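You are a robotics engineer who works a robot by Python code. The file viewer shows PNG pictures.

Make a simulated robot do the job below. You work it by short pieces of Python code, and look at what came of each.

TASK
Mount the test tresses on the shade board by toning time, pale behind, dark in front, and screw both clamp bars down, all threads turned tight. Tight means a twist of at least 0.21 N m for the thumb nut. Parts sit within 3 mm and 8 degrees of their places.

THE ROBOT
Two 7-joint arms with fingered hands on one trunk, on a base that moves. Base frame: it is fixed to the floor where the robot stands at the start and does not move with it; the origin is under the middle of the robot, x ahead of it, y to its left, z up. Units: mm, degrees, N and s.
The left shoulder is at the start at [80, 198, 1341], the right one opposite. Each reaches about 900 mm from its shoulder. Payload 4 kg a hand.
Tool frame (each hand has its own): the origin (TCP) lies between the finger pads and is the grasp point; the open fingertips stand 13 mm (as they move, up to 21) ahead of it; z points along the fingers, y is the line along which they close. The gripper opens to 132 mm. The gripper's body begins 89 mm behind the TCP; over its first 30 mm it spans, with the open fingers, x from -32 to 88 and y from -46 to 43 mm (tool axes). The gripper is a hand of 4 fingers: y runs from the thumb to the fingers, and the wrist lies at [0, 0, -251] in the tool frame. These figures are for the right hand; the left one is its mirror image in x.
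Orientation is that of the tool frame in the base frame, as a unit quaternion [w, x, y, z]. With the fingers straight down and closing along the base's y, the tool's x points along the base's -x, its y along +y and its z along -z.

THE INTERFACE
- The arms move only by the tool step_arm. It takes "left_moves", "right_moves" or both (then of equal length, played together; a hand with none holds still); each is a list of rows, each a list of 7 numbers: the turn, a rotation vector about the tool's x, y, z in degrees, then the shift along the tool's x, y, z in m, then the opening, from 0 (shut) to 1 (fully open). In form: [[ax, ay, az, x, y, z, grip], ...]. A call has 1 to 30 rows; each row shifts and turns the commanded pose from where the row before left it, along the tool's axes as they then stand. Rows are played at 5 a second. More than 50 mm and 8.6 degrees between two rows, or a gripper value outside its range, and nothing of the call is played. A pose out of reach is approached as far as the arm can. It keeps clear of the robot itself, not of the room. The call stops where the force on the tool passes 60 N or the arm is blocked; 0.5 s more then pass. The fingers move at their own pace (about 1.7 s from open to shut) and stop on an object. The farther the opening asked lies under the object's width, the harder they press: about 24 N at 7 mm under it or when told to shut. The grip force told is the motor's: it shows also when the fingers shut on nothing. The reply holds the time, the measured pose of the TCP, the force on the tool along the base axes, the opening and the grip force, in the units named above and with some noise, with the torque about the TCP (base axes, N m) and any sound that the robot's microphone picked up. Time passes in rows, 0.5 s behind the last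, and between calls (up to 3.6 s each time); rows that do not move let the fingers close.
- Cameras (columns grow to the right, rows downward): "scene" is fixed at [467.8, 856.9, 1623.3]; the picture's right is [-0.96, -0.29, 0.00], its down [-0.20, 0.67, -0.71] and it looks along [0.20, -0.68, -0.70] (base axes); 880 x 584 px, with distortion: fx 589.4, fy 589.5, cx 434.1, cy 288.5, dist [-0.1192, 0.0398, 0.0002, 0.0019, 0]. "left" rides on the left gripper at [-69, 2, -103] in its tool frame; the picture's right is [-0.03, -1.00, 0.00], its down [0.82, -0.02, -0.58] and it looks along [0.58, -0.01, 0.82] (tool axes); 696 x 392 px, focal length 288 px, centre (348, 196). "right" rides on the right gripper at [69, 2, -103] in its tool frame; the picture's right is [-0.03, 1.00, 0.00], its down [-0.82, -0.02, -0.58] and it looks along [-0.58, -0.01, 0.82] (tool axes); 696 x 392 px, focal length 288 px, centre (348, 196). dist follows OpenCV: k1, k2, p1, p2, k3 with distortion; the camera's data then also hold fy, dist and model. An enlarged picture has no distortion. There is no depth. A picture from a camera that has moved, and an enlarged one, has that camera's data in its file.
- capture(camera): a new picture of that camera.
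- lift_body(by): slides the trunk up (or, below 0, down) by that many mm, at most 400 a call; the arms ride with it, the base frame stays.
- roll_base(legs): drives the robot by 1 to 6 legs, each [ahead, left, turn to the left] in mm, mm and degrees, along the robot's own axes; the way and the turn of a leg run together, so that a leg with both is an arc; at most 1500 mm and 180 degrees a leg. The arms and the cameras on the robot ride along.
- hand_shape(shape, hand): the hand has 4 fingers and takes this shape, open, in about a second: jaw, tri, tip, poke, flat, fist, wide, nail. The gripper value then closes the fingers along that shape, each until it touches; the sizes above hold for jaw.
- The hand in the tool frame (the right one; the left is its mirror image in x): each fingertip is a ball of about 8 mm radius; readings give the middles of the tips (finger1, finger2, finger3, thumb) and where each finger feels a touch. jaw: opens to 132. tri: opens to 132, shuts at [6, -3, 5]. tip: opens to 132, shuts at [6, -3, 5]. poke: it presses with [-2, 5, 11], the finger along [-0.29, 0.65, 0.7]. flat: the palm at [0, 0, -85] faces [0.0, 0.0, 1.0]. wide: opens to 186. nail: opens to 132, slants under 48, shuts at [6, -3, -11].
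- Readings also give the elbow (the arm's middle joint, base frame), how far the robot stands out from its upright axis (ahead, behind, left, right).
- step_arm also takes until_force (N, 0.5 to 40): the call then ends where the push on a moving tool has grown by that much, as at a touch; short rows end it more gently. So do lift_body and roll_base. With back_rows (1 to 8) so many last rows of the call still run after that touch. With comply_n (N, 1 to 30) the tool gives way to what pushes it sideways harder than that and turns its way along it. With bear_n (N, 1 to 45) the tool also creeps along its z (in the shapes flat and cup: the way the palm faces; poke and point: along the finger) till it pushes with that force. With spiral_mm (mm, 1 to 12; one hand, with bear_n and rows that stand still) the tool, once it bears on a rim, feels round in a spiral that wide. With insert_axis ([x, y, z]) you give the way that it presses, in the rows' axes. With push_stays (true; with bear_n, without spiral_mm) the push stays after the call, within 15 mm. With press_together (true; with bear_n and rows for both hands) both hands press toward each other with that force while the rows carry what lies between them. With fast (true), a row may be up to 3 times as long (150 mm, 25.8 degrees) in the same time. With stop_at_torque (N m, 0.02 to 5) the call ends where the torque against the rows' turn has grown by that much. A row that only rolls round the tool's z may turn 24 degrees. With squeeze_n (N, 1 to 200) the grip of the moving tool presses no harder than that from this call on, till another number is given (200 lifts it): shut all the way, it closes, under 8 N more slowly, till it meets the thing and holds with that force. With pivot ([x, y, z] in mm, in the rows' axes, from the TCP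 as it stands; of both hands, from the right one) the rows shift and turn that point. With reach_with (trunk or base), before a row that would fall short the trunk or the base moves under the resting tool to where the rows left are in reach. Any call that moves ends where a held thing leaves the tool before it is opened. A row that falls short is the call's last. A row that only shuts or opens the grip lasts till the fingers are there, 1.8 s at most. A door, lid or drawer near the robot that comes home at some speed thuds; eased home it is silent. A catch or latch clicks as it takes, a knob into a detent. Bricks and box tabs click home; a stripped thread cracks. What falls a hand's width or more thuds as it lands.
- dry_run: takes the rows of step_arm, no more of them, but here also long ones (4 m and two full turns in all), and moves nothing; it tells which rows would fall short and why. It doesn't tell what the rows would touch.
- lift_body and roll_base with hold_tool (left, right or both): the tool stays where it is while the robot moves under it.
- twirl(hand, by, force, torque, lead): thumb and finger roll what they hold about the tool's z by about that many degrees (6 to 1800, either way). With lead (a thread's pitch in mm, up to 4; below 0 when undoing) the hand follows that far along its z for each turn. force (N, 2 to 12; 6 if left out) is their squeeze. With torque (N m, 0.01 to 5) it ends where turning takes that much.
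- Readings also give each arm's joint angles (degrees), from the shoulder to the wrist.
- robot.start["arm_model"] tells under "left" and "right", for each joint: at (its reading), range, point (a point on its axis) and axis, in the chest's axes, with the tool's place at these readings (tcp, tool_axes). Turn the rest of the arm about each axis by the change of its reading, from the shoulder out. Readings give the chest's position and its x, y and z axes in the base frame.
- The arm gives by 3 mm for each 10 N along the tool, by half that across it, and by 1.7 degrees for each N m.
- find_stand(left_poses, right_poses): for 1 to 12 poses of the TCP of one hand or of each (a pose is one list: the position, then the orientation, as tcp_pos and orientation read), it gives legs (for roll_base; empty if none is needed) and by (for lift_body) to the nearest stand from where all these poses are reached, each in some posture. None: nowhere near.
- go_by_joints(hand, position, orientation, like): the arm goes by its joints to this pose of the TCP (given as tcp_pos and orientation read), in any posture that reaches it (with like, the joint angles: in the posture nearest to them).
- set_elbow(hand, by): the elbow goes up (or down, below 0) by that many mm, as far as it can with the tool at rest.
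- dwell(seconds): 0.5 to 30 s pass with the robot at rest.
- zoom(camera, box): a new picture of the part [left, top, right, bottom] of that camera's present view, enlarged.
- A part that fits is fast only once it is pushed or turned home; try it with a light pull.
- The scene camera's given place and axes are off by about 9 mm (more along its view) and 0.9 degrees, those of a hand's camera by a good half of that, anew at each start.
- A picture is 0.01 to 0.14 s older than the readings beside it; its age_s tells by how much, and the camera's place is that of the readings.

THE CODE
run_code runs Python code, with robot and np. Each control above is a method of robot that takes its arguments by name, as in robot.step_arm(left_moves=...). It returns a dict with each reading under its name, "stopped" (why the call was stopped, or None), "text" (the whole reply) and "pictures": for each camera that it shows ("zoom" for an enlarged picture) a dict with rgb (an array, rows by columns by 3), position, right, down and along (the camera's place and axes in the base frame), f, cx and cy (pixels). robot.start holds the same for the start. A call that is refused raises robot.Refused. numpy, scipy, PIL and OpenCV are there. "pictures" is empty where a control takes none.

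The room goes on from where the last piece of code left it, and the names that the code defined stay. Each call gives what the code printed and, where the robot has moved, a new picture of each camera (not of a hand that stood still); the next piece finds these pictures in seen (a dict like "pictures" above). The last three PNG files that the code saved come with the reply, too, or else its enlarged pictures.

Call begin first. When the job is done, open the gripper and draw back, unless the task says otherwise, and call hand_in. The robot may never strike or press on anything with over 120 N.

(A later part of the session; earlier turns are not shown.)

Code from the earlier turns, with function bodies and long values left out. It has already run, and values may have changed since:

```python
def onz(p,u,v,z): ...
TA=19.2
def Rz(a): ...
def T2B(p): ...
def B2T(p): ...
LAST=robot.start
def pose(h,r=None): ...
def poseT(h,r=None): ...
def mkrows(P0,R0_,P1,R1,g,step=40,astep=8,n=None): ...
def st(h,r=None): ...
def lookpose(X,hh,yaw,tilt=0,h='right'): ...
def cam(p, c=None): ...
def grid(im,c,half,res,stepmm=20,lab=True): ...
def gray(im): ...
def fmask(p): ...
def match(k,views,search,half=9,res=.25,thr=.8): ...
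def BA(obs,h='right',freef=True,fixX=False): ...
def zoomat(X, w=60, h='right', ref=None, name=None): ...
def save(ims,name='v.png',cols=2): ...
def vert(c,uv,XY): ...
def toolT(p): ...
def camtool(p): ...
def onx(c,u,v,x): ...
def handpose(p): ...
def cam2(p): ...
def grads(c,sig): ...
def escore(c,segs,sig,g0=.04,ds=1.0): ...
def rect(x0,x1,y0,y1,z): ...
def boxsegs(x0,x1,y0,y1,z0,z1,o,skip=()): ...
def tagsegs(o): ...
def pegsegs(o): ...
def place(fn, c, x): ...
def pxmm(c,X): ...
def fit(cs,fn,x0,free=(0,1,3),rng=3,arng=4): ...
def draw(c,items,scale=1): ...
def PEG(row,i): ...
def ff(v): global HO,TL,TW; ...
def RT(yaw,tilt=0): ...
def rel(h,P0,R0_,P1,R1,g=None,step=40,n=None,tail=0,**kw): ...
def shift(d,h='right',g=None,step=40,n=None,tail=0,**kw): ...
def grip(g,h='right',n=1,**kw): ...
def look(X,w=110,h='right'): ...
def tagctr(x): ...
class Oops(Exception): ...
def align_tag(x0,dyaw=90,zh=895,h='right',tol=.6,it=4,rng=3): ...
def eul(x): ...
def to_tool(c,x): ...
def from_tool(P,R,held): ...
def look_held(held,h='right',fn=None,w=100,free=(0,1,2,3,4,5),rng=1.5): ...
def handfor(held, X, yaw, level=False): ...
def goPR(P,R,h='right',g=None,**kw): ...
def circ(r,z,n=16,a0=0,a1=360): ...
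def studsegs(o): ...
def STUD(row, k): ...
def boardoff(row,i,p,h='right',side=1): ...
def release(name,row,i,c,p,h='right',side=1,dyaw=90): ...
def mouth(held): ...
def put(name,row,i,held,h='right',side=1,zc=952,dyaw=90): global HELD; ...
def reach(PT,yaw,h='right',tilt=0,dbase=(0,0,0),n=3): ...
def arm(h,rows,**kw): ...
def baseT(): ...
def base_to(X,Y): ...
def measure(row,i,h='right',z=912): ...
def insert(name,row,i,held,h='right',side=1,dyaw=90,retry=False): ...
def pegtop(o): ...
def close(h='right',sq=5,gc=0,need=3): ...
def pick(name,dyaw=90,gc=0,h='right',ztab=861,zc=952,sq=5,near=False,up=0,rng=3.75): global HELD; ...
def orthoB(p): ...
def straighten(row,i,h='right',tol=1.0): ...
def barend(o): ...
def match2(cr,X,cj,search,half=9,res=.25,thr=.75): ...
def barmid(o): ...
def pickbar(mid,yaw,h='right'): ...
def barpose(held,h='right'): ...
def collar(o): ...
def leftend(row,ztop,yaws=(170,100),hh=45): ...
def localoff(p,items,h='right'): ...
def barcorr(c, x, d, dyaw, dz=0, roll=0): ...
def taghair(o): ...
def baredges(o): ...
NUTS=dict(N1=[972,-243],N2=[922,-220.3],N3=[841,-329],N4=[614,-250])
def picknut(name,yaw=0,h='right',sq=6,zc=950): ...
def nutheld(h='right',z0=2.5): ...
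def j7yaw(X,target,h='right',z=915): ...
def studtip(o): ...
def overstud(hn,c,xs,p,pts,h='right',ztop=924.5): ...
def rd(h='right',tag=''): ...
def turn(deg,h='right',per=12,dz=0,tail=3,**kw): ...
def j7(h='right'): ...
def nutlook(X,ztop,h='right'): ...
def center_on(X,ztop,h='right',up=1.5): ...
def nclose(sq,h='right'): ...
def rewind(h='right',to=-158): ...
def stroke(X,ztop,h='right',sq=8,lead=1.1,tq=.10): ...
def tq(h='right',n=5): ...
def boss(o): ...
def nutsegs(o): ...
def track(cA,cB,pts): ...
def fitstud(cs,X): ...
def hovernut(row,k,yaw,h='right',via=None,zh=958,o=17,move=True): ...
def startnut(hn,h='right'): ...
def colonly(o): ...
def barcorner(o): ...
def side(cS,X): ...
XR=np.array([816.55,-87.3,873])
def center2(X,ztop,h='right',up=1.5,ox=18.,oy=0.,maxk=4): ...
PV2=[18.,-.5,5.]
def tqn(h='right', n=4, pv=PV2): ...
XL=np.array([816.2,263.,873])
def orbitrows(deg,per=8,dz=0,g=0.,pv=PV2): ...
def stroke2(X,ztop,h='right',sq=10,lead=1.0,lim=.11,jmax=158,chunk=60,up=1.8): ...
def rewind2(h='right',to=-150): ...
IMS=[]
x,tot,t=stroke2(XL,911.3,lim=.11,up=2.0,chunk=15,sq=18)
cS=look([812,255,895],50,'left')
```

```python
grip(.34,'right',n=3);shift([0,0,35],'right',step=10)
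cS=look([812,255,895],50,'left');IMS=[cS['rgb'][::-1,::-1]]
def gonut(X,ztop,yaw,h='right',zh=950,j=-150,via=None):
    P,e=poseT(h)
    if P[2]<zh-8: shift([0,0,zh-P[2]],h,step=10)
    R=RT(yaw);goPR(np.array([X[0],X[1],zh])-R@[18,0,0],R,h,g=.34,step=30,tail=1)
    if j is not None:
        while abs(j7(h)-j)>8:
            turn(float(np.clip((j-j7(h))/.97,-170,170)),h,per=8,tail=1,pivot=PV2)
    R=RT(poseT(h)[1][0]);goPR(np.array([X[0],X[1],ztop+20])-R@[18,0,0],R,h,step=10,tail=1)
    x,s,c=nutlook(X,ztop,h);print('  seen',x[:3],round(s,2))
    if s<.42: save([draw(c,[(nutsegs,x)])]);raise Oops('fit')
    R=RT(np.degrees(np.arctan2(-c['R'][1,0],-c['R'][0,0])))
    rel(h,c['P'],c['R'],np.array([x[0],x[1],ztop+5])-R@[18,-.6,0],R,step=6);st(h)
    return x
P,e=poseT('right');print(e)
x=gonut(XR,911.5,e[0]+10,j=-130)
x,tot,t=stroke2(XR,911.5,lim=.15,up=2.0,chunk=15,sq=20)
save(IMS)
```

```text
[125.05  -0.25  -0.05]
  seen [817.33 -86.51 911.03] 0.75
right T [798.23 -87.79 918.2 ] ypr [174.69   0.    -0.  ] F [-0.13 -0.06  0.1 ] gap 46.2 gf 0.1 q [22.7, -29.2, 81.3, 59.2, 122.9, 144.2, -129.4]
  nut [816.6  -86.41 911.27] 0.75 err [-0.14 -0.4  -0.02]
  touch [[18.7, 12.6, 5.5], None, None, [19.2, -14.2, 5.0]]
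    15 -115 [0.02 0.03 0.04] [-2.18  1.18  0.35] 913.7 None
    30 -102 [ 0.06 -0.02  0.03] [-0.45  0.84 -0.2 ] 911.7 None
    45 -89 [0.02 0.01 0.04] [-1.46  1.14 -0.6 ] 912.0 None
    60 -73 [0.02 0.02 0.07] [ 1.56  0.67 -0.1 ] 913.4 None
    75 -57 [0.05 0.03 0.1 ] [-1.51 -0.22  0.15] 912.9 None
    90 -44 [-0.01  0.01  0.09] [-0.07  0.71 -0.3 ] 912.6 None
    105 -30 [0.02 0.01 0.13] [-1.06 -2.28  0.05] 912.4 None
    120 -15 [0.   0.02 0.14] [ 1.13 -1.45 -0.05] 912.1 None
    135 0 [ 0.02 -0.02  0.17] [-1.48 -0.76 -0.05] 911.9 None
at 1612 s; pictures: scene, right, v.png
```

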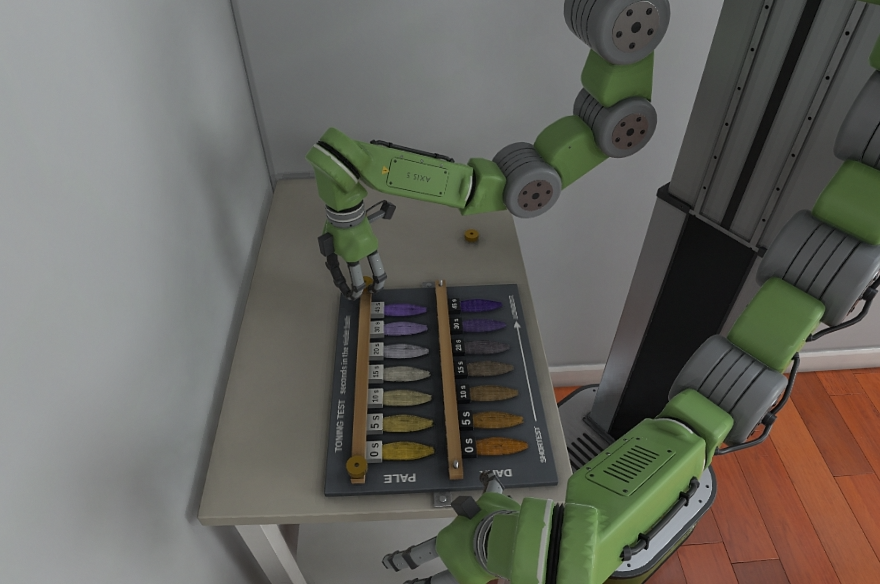

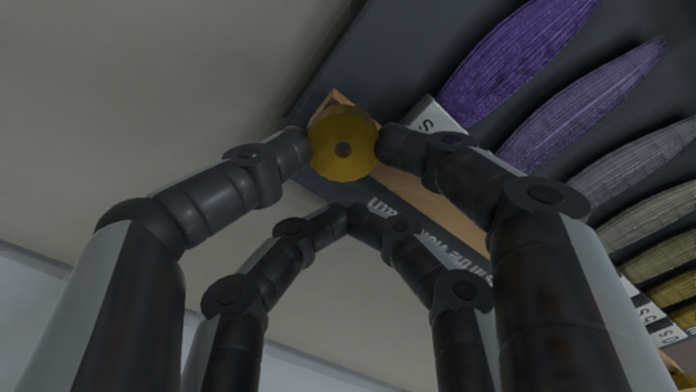

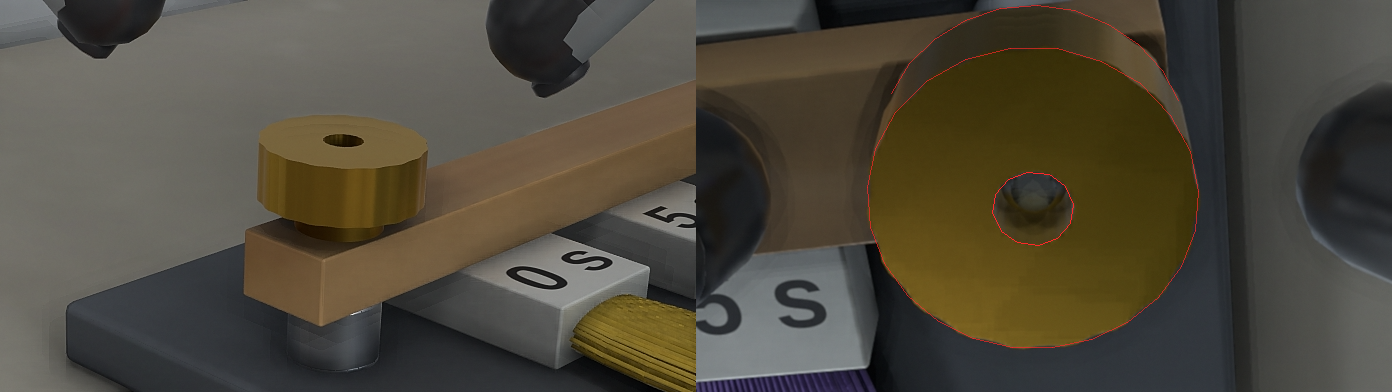

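```python
def tighten(target,h='right',jmax=160,step=10,n=4):
    tot=0;hist=[]
    while j7(h)<jmax-step:
        r=turn(step,h,per=3.4,tail=1,pivot=PV2,stop_at_torque=.2);tot+=step
        t,f=tqn(h,n=n);tc=LAST[h+'_touch'];hist.append(t[2])
        print('   ',tot,round(j7(h)),np.round(t,3),f,round(poseT(h)[0][2],1),tc[0],tc[3],LAST[h+'_gripper_force'],r['stopped'] and r['stopped'][:60])
        if t[2]>=target or r['stopped']: break
        if len(hist)>=5 and np.mean(hist[-2:])<np.mean(hist[-5:-3])+.008: print('plateau');break
    return tot,t[2]
r=grip(0,'right',n=3,squeeze_n=200);rd()
IMS=[look([XR[0],XR[1],908],60)['rgb']]
print(tighten(.245))
IMS+=[look([XR[0],XR[1],908],60)['rgb']];save(IMS)
```

```text
P [830.36 -76.11 911.8 ] yaw 40.1 F [-1.44 -1.06 -0.37] Tq [0.05, -0.01, 0.2] gap 14.3 23.8 j7 0.0 | None
    10 8 [ 0.01 -0.    0.2 ] [-1.89 -0.96  0.12] 912.2 [17.6, 14.7, 3.4] [19.3, -14.1, 4.0] 23.8 None
    20 19 [ 0.04 -0.04  0.22] [-2.6  -0.71  0.25] 912.6 [18.6, 13.5, 4.0] [19.3, -14.2, 4.0] 24.0 None
    30 27 [ 0.04 -0.02  0.23] [-0.33 -0.18 -0.3 ] 911.9 [17.2, 15.2, 3.7] [18.9, -14.1, 3.8] 23.9 None
    40 37 [ 0.01 -0.05  0.24] [-0.41 -1.87 -0.57] 913.6 [17.1, 14.5, 4.1] [18.9, -13.8, 3.8] 24.0 None
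    50 48 [-0.02 -0.04  0.18] [-7.43 -2.34 -0.52] 912.2 [17.8, 13.7, 3.7] [17.5, -14.0, 3.6] 23.7 None
plateau
(50, np.float64(0.17707043893232732))
at 1631 s; pictures: scene, right, v.png
```

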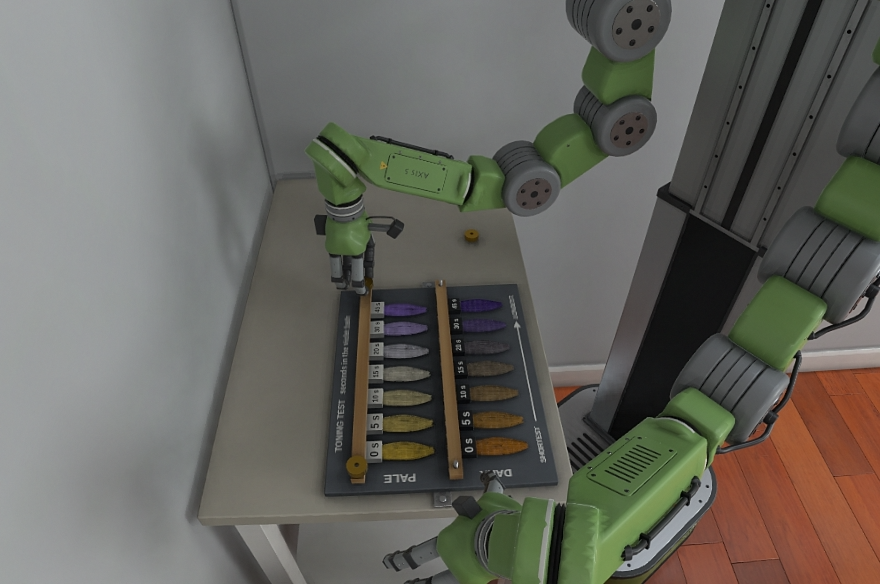

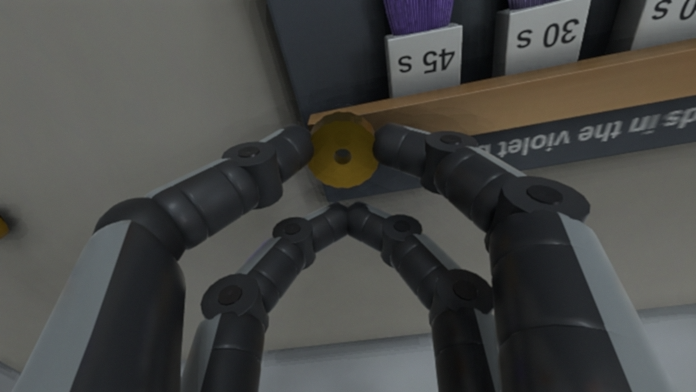

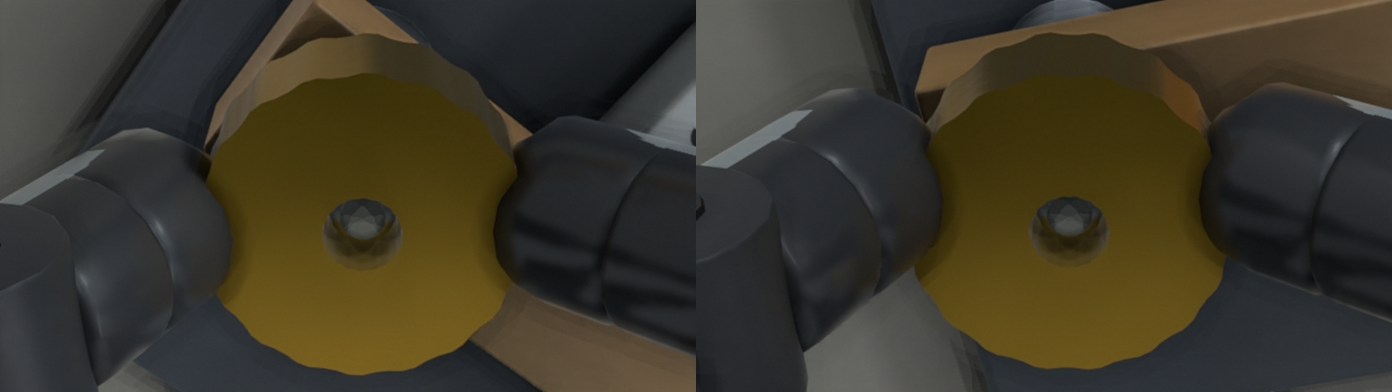

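```python
P,R=pose('right');print('pivot now',B2T(P+R@PV2),LAST['chest position'])
grip(.34,'right',n=3);shift([0,0,1.5],'right')
turn(-100,per=8,tail=1,pivot=PV2)
def regrip(X,ztop,up=1.8,h='right'):
    x,c=center2(X,ztop,h,up=up,ox=18.,oy=-.6)
    nclose(10,h);r=grip(0,h,n=2,squeeze_n=200);print('  grip',r[h+'_gripper_force'],r[h+'_fingertips'],r[h+'_touch'],*tqn(h));return x
def tighten2(target,h='right',jmax=160,step=5,n=3,maxn=14):
    tot=0;hist=[]
    for k in range(maxn):
        if j7(h)>jmax-step: break
        r=turn(step,h,per=2.5,tail=1,pivot=PV2,stop_at_torque=.25);tot+=step
        t,f=tqn(h,n=n);tc=LAST[h+'_touch'];hist.append(t[2]);P,R=pose(h);ft=R.T@T2B(f)
        print('   ',tot,round(j7(h)),round(t[2],3),'Ftool',np.round(ft,1),np.round(B2T(P+R@PV2),1),tc[0],tc[3],r['stopped'] and r['stopped'][:60])
        if len(hist)>1 and np.mean(hist[-2:])>=target or r['stopped']: break
    return tot,hist
x=regrip(XR,911)
IMS=[look([XR[0],XR[1],908],60)['rgb']]
tot,hist=tighten2(.28,maxn=10)
IMS+=[look([XR[0],XR[1],908],60)['rgb']];save(IMS)
```

```text
pivot now [813.91 -86.89 907.28] [258.5, 34.3, 1335.9]
  nut [818.49 -86.35 911.6 ] 0.76 err [-0.52  0.26 -0.05]
  grip 24.4 [[18.8, 19.1, 4.3], [-18.5, 5.2, 3.4], [-17.9, -5.1, 4.4], [18.0, -18.6, 3.5]] [[18.9, 14.0, 3.9], None, None, [18.9, -14.0, 4.0]] [0.05 0.01 0.12] [ 0.83  0.27 -0.07]
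    5 -35 0.095 Ftool [ 2.3 -0.5 -0.6] [817.7 -88.2 907.3] [16.5, 14.1, 4.4] [16.4, -13.2, 3.4] None
    10 -30 0.09 Ftool [ 1.3 -1.2 -0.1] [817.  -89.1 905.7] [17.7, 14.6, 3.4] [17.2, -12.0, 3.5] None
    15 -26 0.131 Ftool [-0.  -2.3 -0.2] [816.9 -88.1 907.1] [19.9, 14.0, 4.2] [16.3, -13.9, 3.2] None
    20 -22 0.201 Ftool [ 0.4 -0.9  0.3] [816.  -88.1 906.2] [18.3, 13.2, 4.0] [18.4, -11.7, 3.1] None
    25 -18 0.242 Ftool [-0.5 -0.2  0.1] [816.9 -87.5 906.9] [17.9, 13.1, 4.5] [17.4, -13.2, 4.5] None
    30 -13 0.284 Ftool [ 0.8  0.  -0.3] [816.8 -88.5 908.5] [17.4, 14.5, 2.9] [17.7, -12.8, 4.3] None
    35 -9 0.299 Ftool [ 0.3 -0.8 -0.4] [816.8 -86.7 907.4] [18.2, 13.9, 3.0] [17.7, -13.5, 4.8] None
at 1663 s; pictures: scene, right, v.png
```

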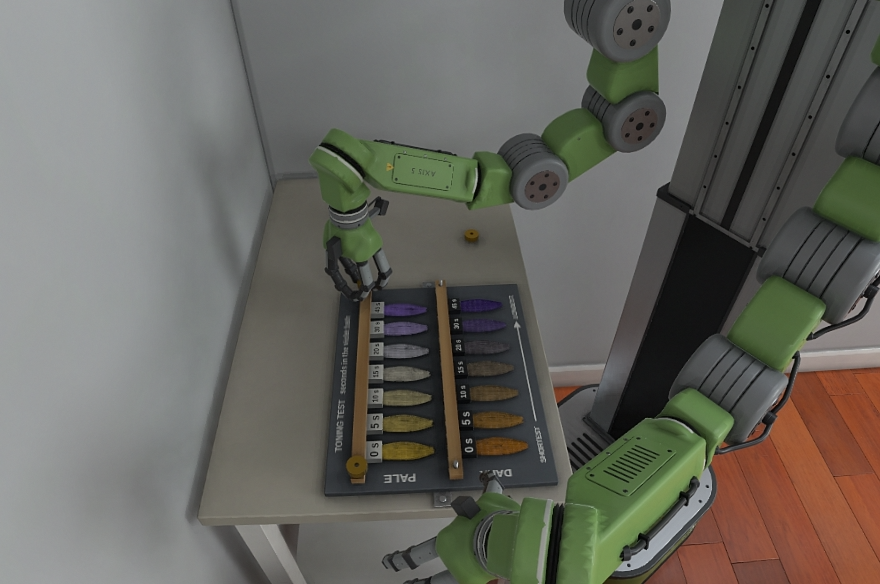

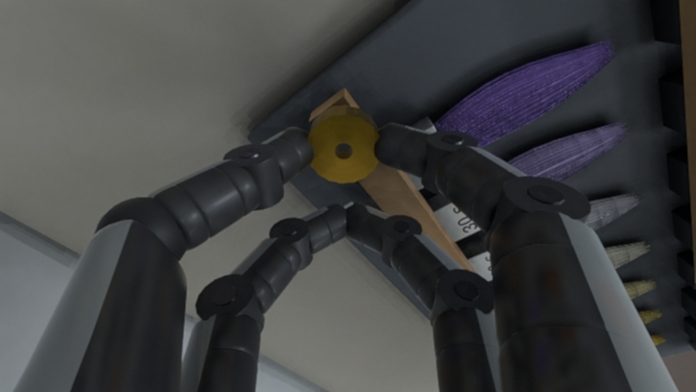

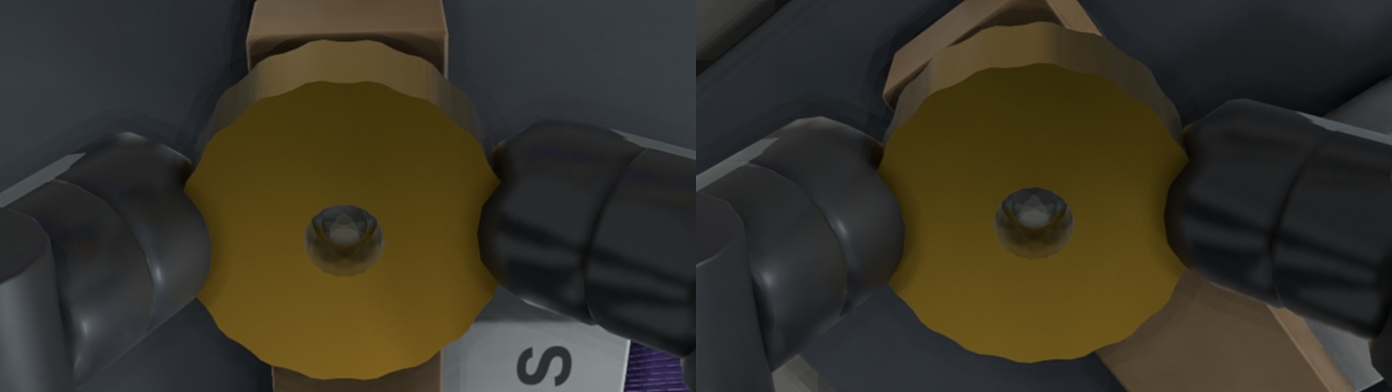

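```python
import re
print(LAST['text'][:1500])
def keep(r):
    global LAST
    LAST=r
    for l in re.split(r'[\n]',r.get('text','')):
        if re.search(r'crack|click|thud|microphone|heard|sound',l,re.I): print('  SOUND:',l[:200])
    return r
grip(.34,'right',n=3);shift([0,0,35],'right',step=10)
P,e=poseT('right');print(e)
goPR([817,100,950],RT(e[0]+40),'right',step=30)
x=gonut(XL,911,110,j=None)
x=regrip(XL,911)
IMS=[look([XL[0],XL[1],908],60)['rgb']]
tot,hist=tighten2(.285,maxn=20)
IMS+=[look([XL[0],XL[1],908],60)['rgb']];save(IMS)
```

```text
clock: 1662.9
left_tcp_pos: [536.5, 582.1, 944.6]
left_orientation: [0.106, 0.925, -0.262, 0.253]
left_wrist_force: [-0.2, 0.0, -0.2]
left_mean force: [-0.47, 0.27, -0.18]
left_ft_torque: [-0.01, 0.02, -0.02]
left_finger_gap: 130.8
left_gripper_force: 0.1
left_shape: jaw
left_fingertips: [[-17.8, 73.8, 5.2], [17.8, 73.6, 5.1], [17.7, -74.8, 5.0], [-18.8, -74.3, 5.4]]
left_joint angles: [3.0, 34.2, 7.3, 67.3, 160.0, 139.8, -41.7]
left_elbow: [269.4, 408.3, 1096.3]
right_tcp_pos: [804.1, 204.2, 912.4]
right_orientation: [0.002, -0.607, 0.795, -0.001]
right_wrist_force: [0.4, 0.6, 0.4]
right_mean force: [0.89, -0.34, -0.13]
right_ft_torque: [0.02, -0.02, 0.3]
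right_finger_gap: 15.5
right_gripper_force: 24.1
right_shape: jaw
right_fingertips: [[17.6, 18.5, 4.0], [-18.5, 5.2, 3.4], [-17.9, -5.1, 4.4], [17.9, -17.2, 4.2]]
right_touch: [[18.2, 13.9, 4.3], -, -, [18.1, -14.0, 4.3]]
right_joint angles: [21.4, -16.0, 63.9, 63.2, 123.2, 143.6, -8.6]
right_elbow: [551.2, 36.3, 1088.0]
trunk travel left (down, up): [-746.0, 94.0]
robot x, y, heading: [257.7, 33.8, 54.7]
stands out: [694.0, 275.0, 282.0, 412.0]
chest position: [260.2, 34.5, 1336.3]
chest axes: [[0.5815, 0.8135, -0.0028], [-0.8135, 0.5816, 0.0006], [0.0021, 0.0019, 1.0]]
stops so far: 3
[55.11 -0.14 -0.07]
  seen [816.22 263.84 911.29] 0.77
right T [808.39 280.13 915.1 ] ypr [110.13   0.16   0.32] F [-0.79 -0.15  0.4 ] gap 46.1 gf 0.0 q [-14.8, 38.1, 29.8, 31.1, 138.0, 122.4, -12.2]
  nut [816.16 264.06 911.1 ] 0.78 err [-0.25 -0.33  0.7 ]
  grip 24.5 [[18.2, 18.7, 3.9], [-17.9, 4.7, 4.0], [-17.6, -5.7, 4.3], [18.2, -18.4, 5.0]] [[19.2, 13.5, 5.1], None, None, [17.8, -13.3, 4.9]] [ 0.06  0.01 -0.07] [ 1.32  1.58 -0.05]
    5 -7 0.083 Ftool [ 1.3 -1.  -0.2] [816.5 262.4 906.4] [18.0, 14.3, 4.1] [18.0, -12.7, 5.0] None
    10 -3 0.212 Ftool [ 0.8 -2.1  0. ] [816.1 263.5 906.8] [17.9, 13.9, 4.3] [18.0, -12.6, 5.5] None
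    15 2 0.245 Ftool [-0.3 -3.1  0.2] [815.8 263.1 906.3] [17.9, 14.3, 4.4] [19.4, -14.2, 5.0] None
    20 7 0.252 Ftool [-1.5 -2.8  0.3] [815.6 263.2 906.3] [18.3, 13.4, 4.4] [18.6, -14.1, 4.6] None
    25 12 0.237 Ftool [-1.1 -2.9 -0.7] [814.9 262.6 907.9] [17.9, 13.9, 4.6] [19.3, -13.8, 4.6] None
    30 17 0.26 Ftool [-2.5 -1.6  0. ] [815.1 263.6 906.5] [18.8, 14.2, 3.9] [19.4, -13.3, 4.7] None
    35 22 0.272 Ftool [-1.6 -2.4  0.3] [815.7 263.  905.9] [18.1, 13.6, 2.7] [19.1, -13.8, 5.3] None
    40 27 0.288 Ftool [-1.6 -1.7 -0.1] [815.4 262.1 905. ] [18.0, 13.5, 4.0] [18.9, -13.9, 5.5] None
    45 31 0.318 Ftool [-1.4 -1.9  0.3] [816.  262.4 907.1] [17.3, 14.2, 4.0] [19.2, -14.4, 5.3] None
at 1704 s; pictures: scene, right, v.png
```

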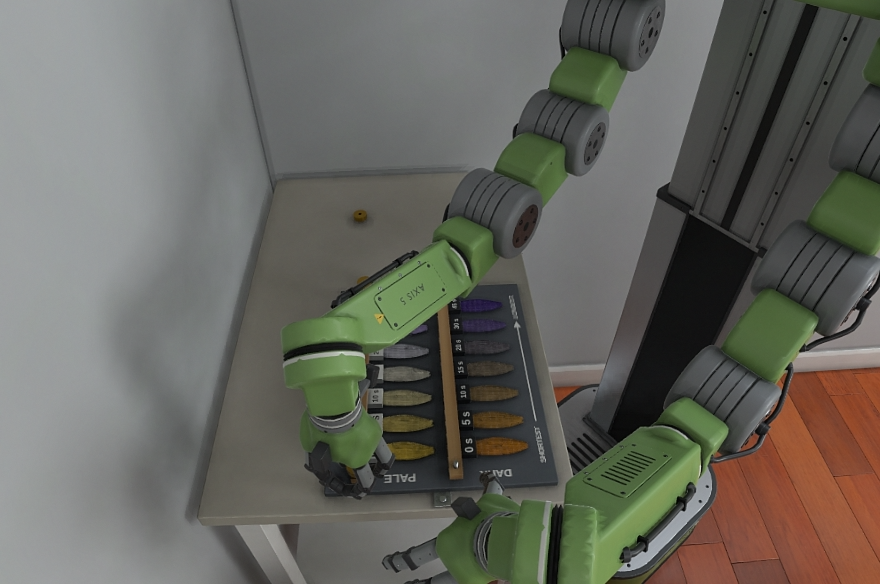

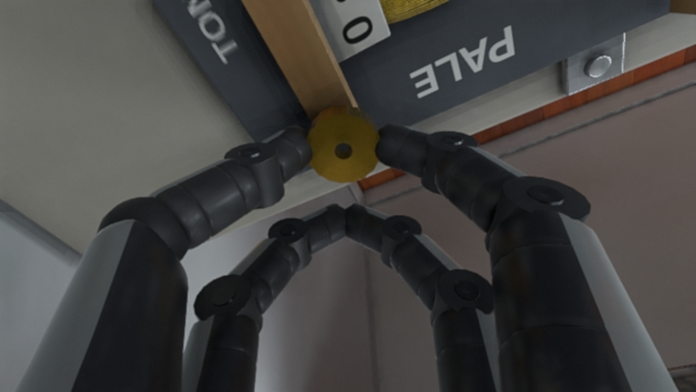

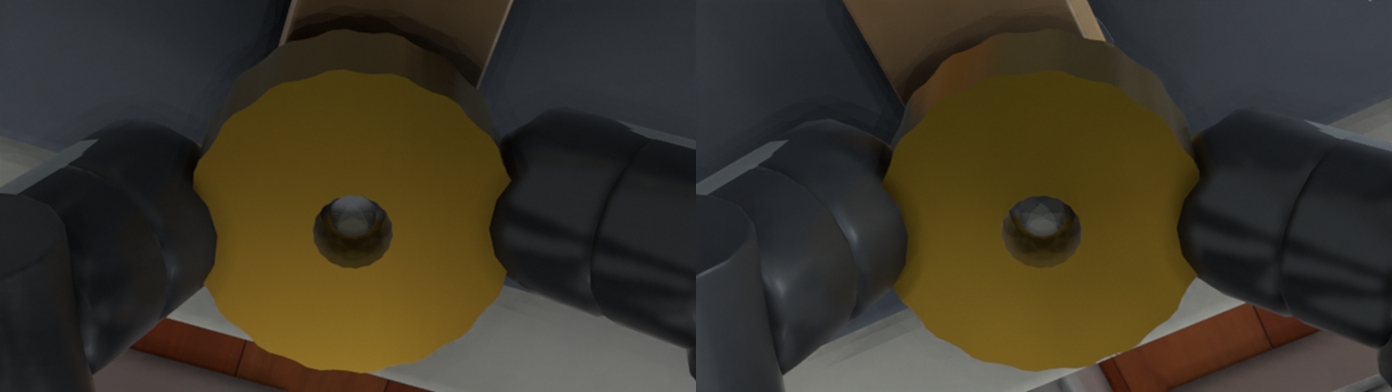

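```python
grip(.34,'right',n=3);shift([0,0,40],'right',step=10)
goPR([830,80,960],RT(90),'right',step=30)
IMS=[look([812,250,890],60,'left')['rgb'][::-1,::-1],look([815,100,890],330,'left')['rgb'][::-1,::-1]]
P,R=pose('left');Rt=Rz(-TA)@R
rows=mkrows(np.zeros(3),Rt,np.array([-125.,10,0]),Rt,1.,30,8)
print(robot.dry_run(left_moves=rows)['text'][:500])
save(IMS)
```

```text
every row is in reach
left fingertips at the last pose, as now bent (base frame): [[365.0, 494.0, 935.0], [391.0, 478.0, 954.0], [471.0, 602.0, 945.0], [445.0, 619.0, 926.0]]
at 1710 s; pictures: scene, right, v.png
```

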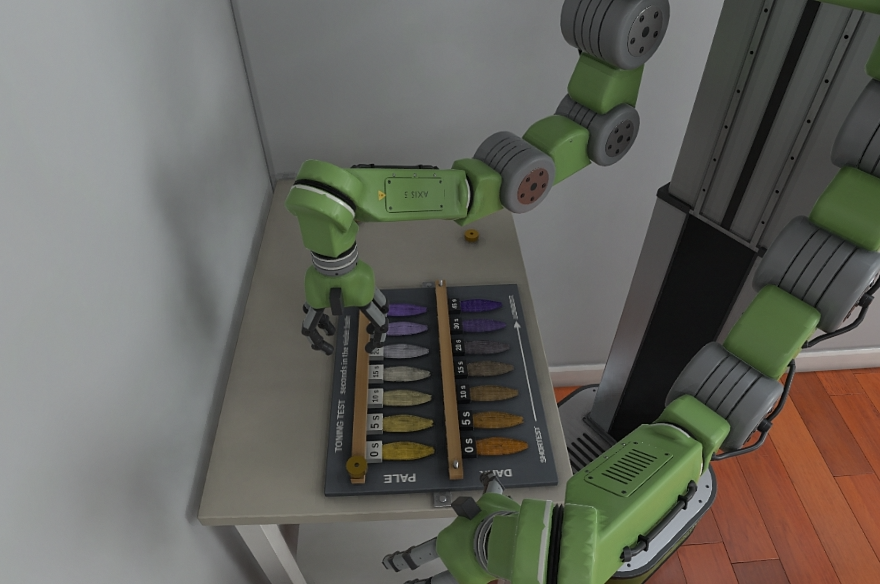

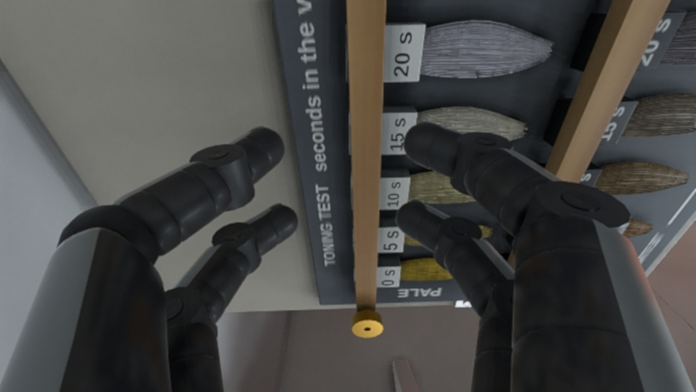

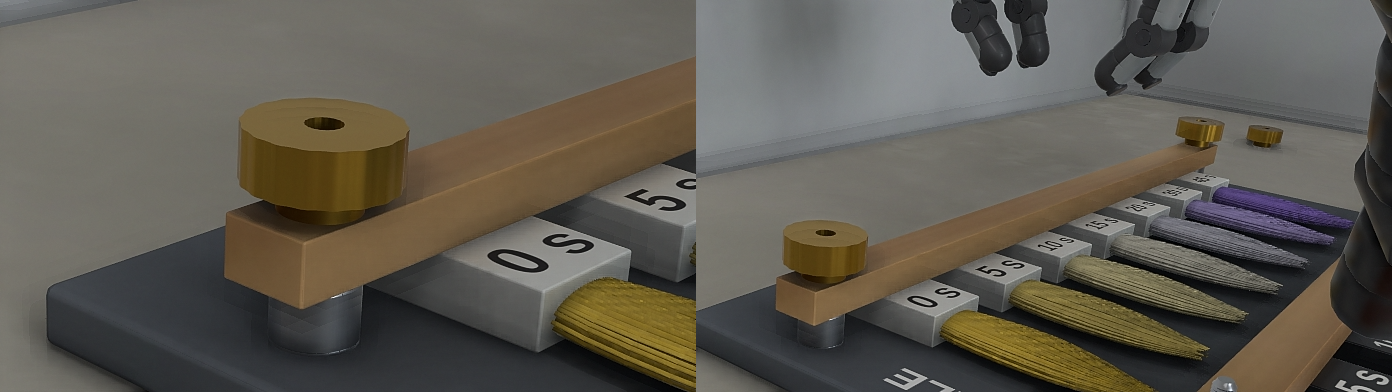

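```python
arm('left',rows);st('left')
print(NUTS)
IMS=[look([681,250,890],60,'left')['rgb'][::-1,::-1]]
goPR([835,-120,960],RT(45),'right',g=.22,step=30)
print(reach([841,-329,875],0))
hn,s,c,p,x=picknut('N3',yaw=0,sq=6)
st('right');print(B2T(LAST['right_elbow']))
save(IMS)
```

```text
left T [571.44 383.29 944.2 ] ypr [125.11 -16.36 -27.72] F [0.03 0.09 0.7 ] gap 130.8 gf 0.0 q [13.9, 1.7, 46.5, 65.2, 139.8, 165.1, -69.6]
{'N1': array([ 970.31, -243.83]), 'N2': array([ 921.87, -220.  ]), 'N3': [841, -329], 'N4': [614, -250]}
(0.0, array([ 57.,  -6.,  56.,  56., 130., 134.,  19.]))
  nut [ 840.59 -328.56] 0.74 err [-2.11 -0.46]
  nut [ 840.4  -328.53] 0.74 err [-0.34  0.07]
  touch z 875.0
  gap 1.2 4.3 [[18.2, 6.4, 4.1], [-17.7, 6.9, 3.4], [-18.4, -7.4, 3.7], [19.5, -6.8, 5.1]] [[13.7, 3.6, 5.3], [-13.6, 4.5, 3.8], [-13.8, -3.8, 4.2], [14.1, -2.9, 3.8]]
  held [-2.73 -0.36  2.49] 0.63 free [-0.9  -0.34  0.18] [-2.22  0.58] 0.73 gap 0.0 4.3
right T [ 839.98 -329.15  895.8 ] ypr [0.14 0.09 0.13] F [ 0.66 -0.23 -0.2 ] gap 0.0 gf 4.3 q [56.9, -6.2, 56.8, 57.8, 126.7, 139.2, 14.9]
[ 558.66 -218.37 1085.4 ]
at 1727 s; pictures: scene, right, left, v.png
```

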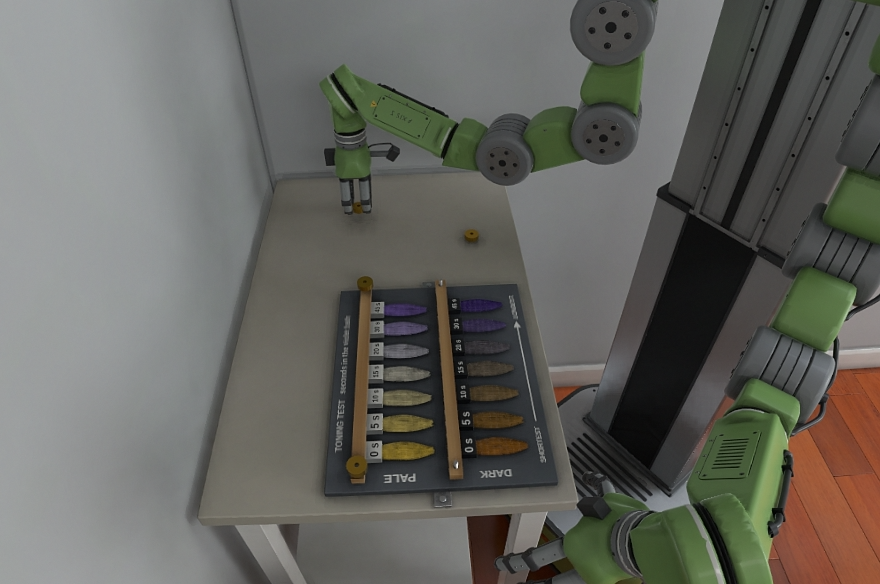

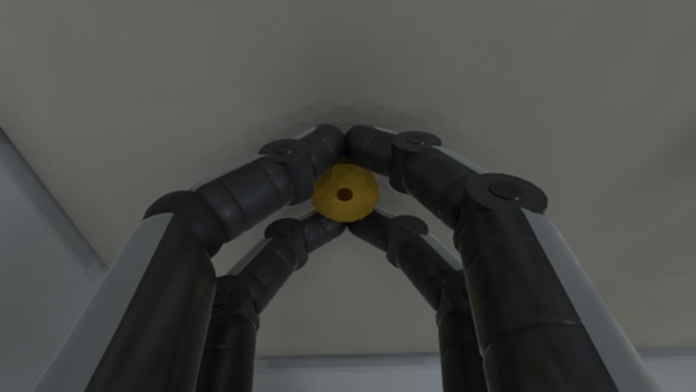

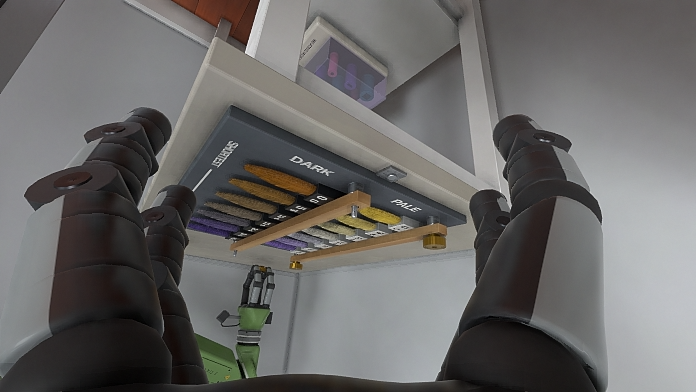

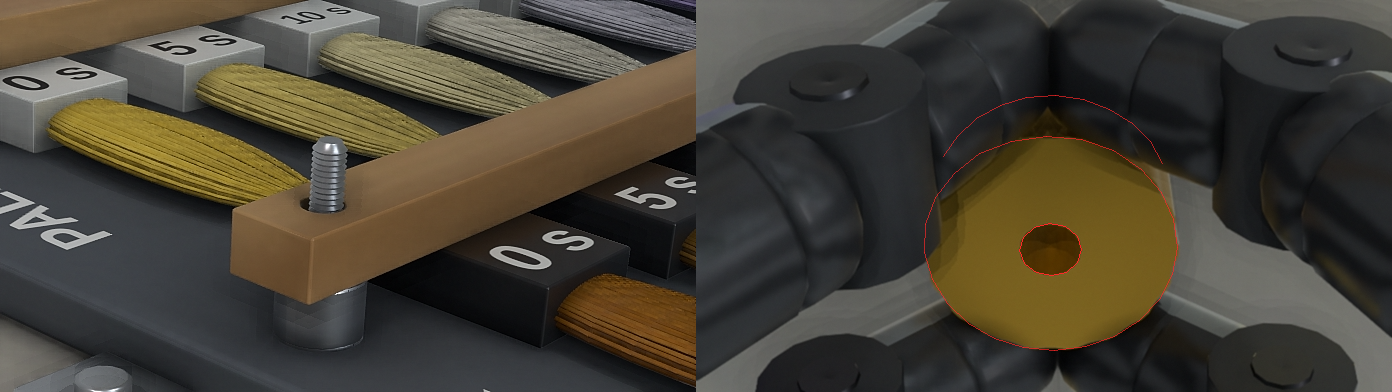

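```python
IMS=[]
print(reach([685,261,915],130),reach([760,-30,958],60))
hn,c,xs,p=hovernut('D',0,130,via=60)
st('right');print(hn)
IMS.append(p['rgb']);IMS.append(look([681,255,905],80,'left')['rgb'][::-1,::-1]);save(IMS)
```

```text
(0.0, array([-25.,   9.,  54.,  41., 132., 132., -28.])) (0.0, array([ 12., -34.,  87.,  62., 118., 151.,  -9.]))
  held [-0.62 -1.06  0.01] 0.72 free [-0.52 -1.12 -0.04] [ 2.21 -0.15] 0.73 gap 0.0 4.5
  stud [-0.51  1.36] 0.63
right T [674.86 272.52 960.2 ] ypr [130.06   0.34   0.51] F [ 0.35  0.09 -0.1 ] gap 0.0 gf 4.5 q [-26.0, 9.6, 62.3, 36.5, 127.8, 138.2, -31.3]
(array([-0.52, -1.12, -0.04]), array([[ 0.64, -0.77,  0.01],
       [-0.76, -0.64, -0.03],
       [ 0.03,  0.01, -1.  ]]))
at 1736 s; pictures: scene, right, v.png
```

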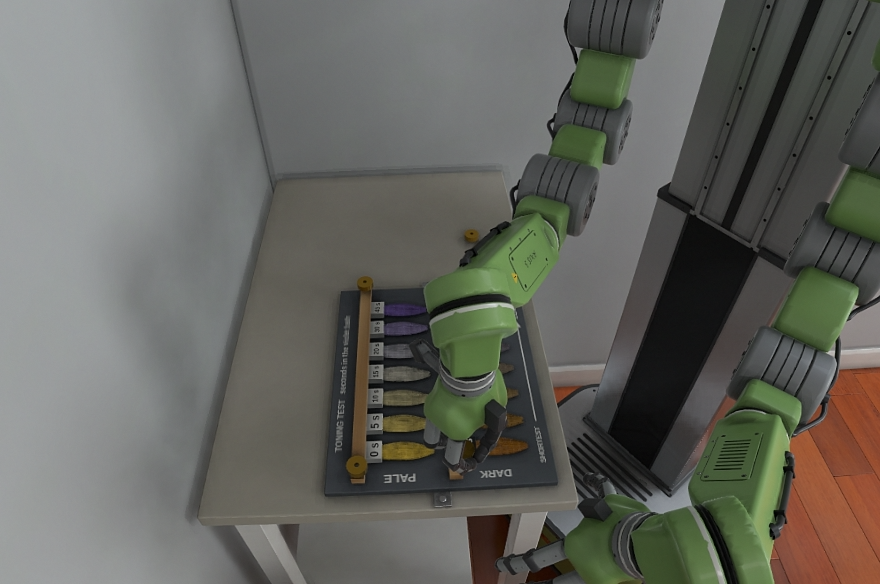

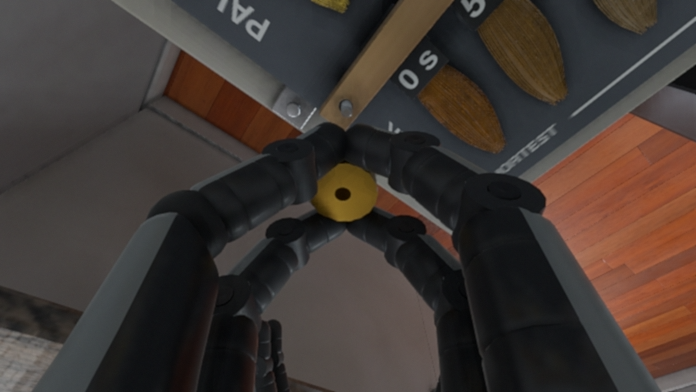

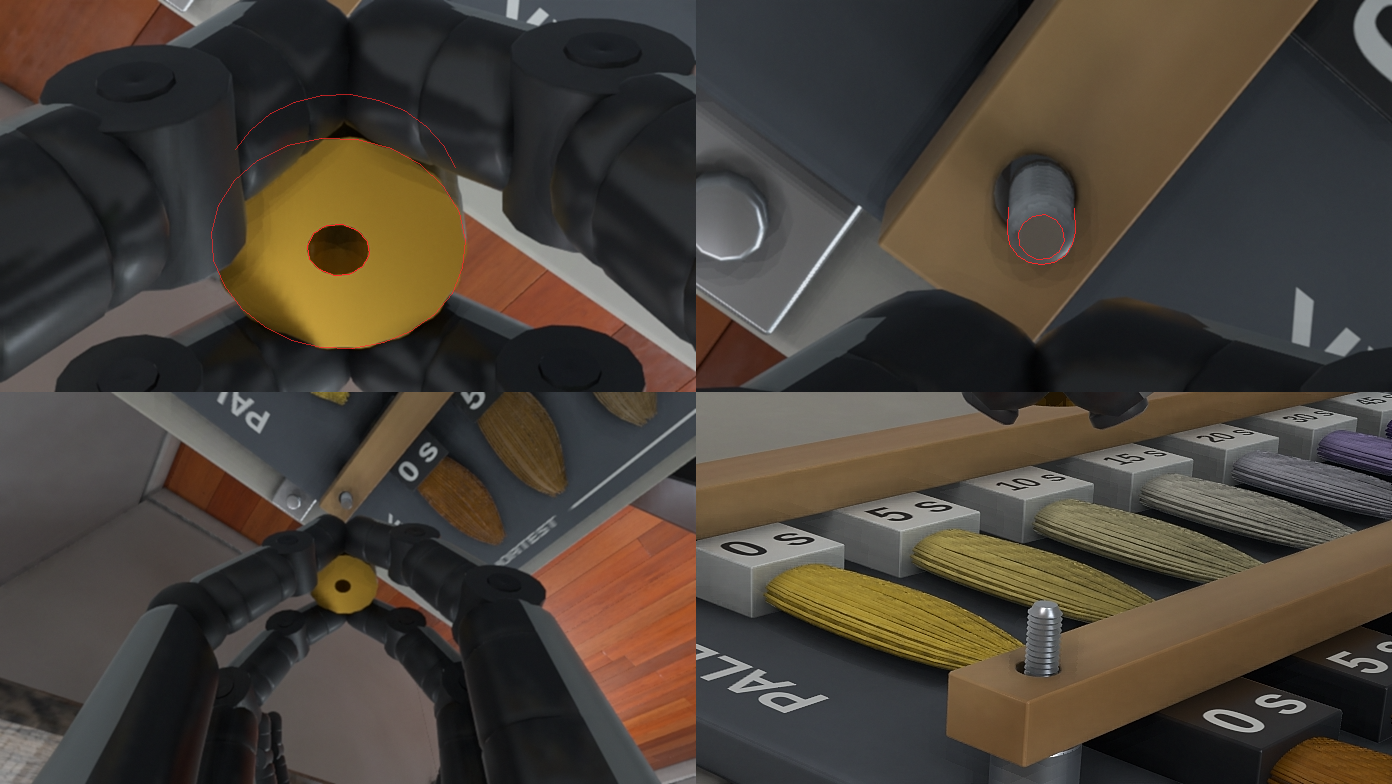

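```python
cA=cam2(p)
pts=[onz(cA,408,80,885),onz(cA,428,60,885),onz(cA,258,29,873),onz(cA,240,18,873),onz(cA,470,18,885)]
print(np.round(pts,1))
cA,cB,N=overstud(hn,c,xs,p,pts,ztop=926.5)
IMS=[cB['rgb'],look([683,258,908],50,'left')['rgb'][::-1,::-1]];save(IMS)
```

```text
[[663.6 233.1 885. ]
 [662.5 219.  885. ]
 [743.3 266.1 873. ]
 [753.3 267.5 873. ]
 [660.5 192.7 885. ]]
  over: err [0.44 1.02] off [[0.29, -0.12], [0.54, -0.0], [0.57, 0.01], [0.27, -0.18]] ztop 927.4
  over: err [-0.94 -0.09] off [[-0.71, -0.53], [-0.37, -0.26], [-0.33, -0.25], [-0.69, -0.63]] ztop 927.7
  over: err [ 0.43 -0.32] off [[-0.16, -0.4], [-0.59, -0.72], [-0.66, -0.72], [-0.16, -0.19]] ztop 925.3
at 1740 s; pictures: scene, right, v.png
```

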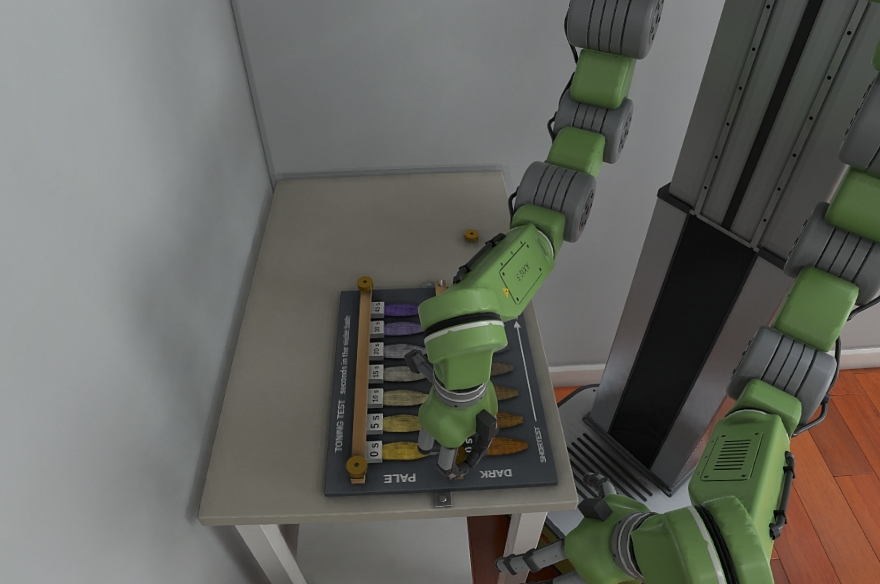

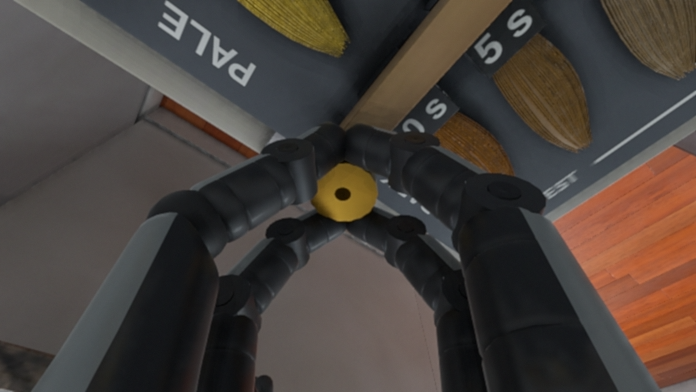

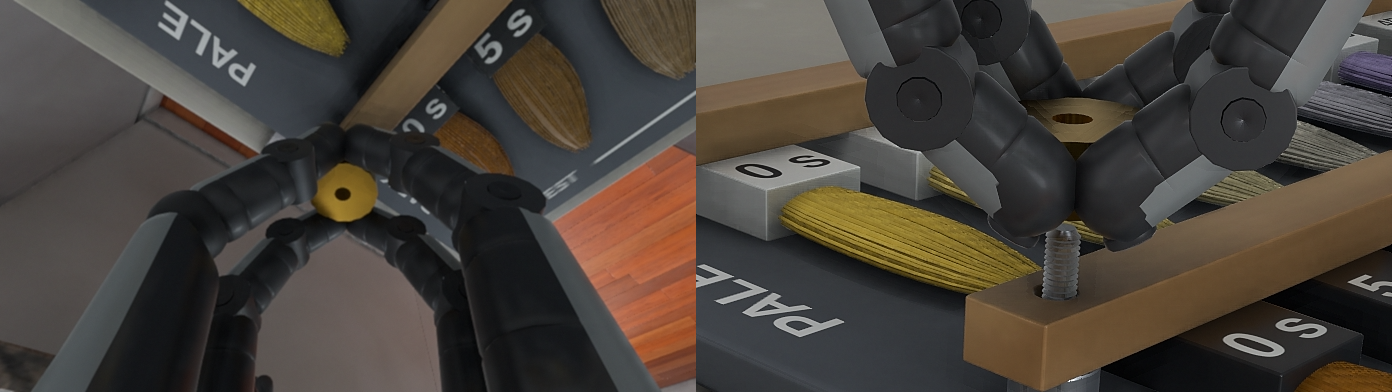

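```python
cS=look([683,258,912],36,'left')
xs2,ss=fitstud(cS,STUD('D',0));print(xs2,ss)
def holeonly(o): return circ(3.4,0,16)
xh,sh=fit(cS,holeonly,[*N,0],free=(0,1),rng=4);print(xh,sh)
v=xs2[:2]-cS['position'][:2];v/=np.linalg.norm(v);nrm=np.array([-v[1],v[0]])
print('view dir',v,'lateral offset hole-stud',(xh[:2]-xs2[:2])@nrm,'along',(xh[:2]-xs2[:2])@v,nrm)
save([draw(cS,[(studtip,xs2),(holeonly,xh)],2)[::-1,::-1]])
```

```text
[683.62 262.25 873.     0.  ] 0.6442771309933856
[677.18 267.22 925.28   0.  ] 0.5505385895550308
view dir [ 0.63 -0.77] lateral offset hole-stud -1.838695654118447 along -7.927933287302107 [0.77 0.63]
at 1741 s; pictures: scene, v.png
```

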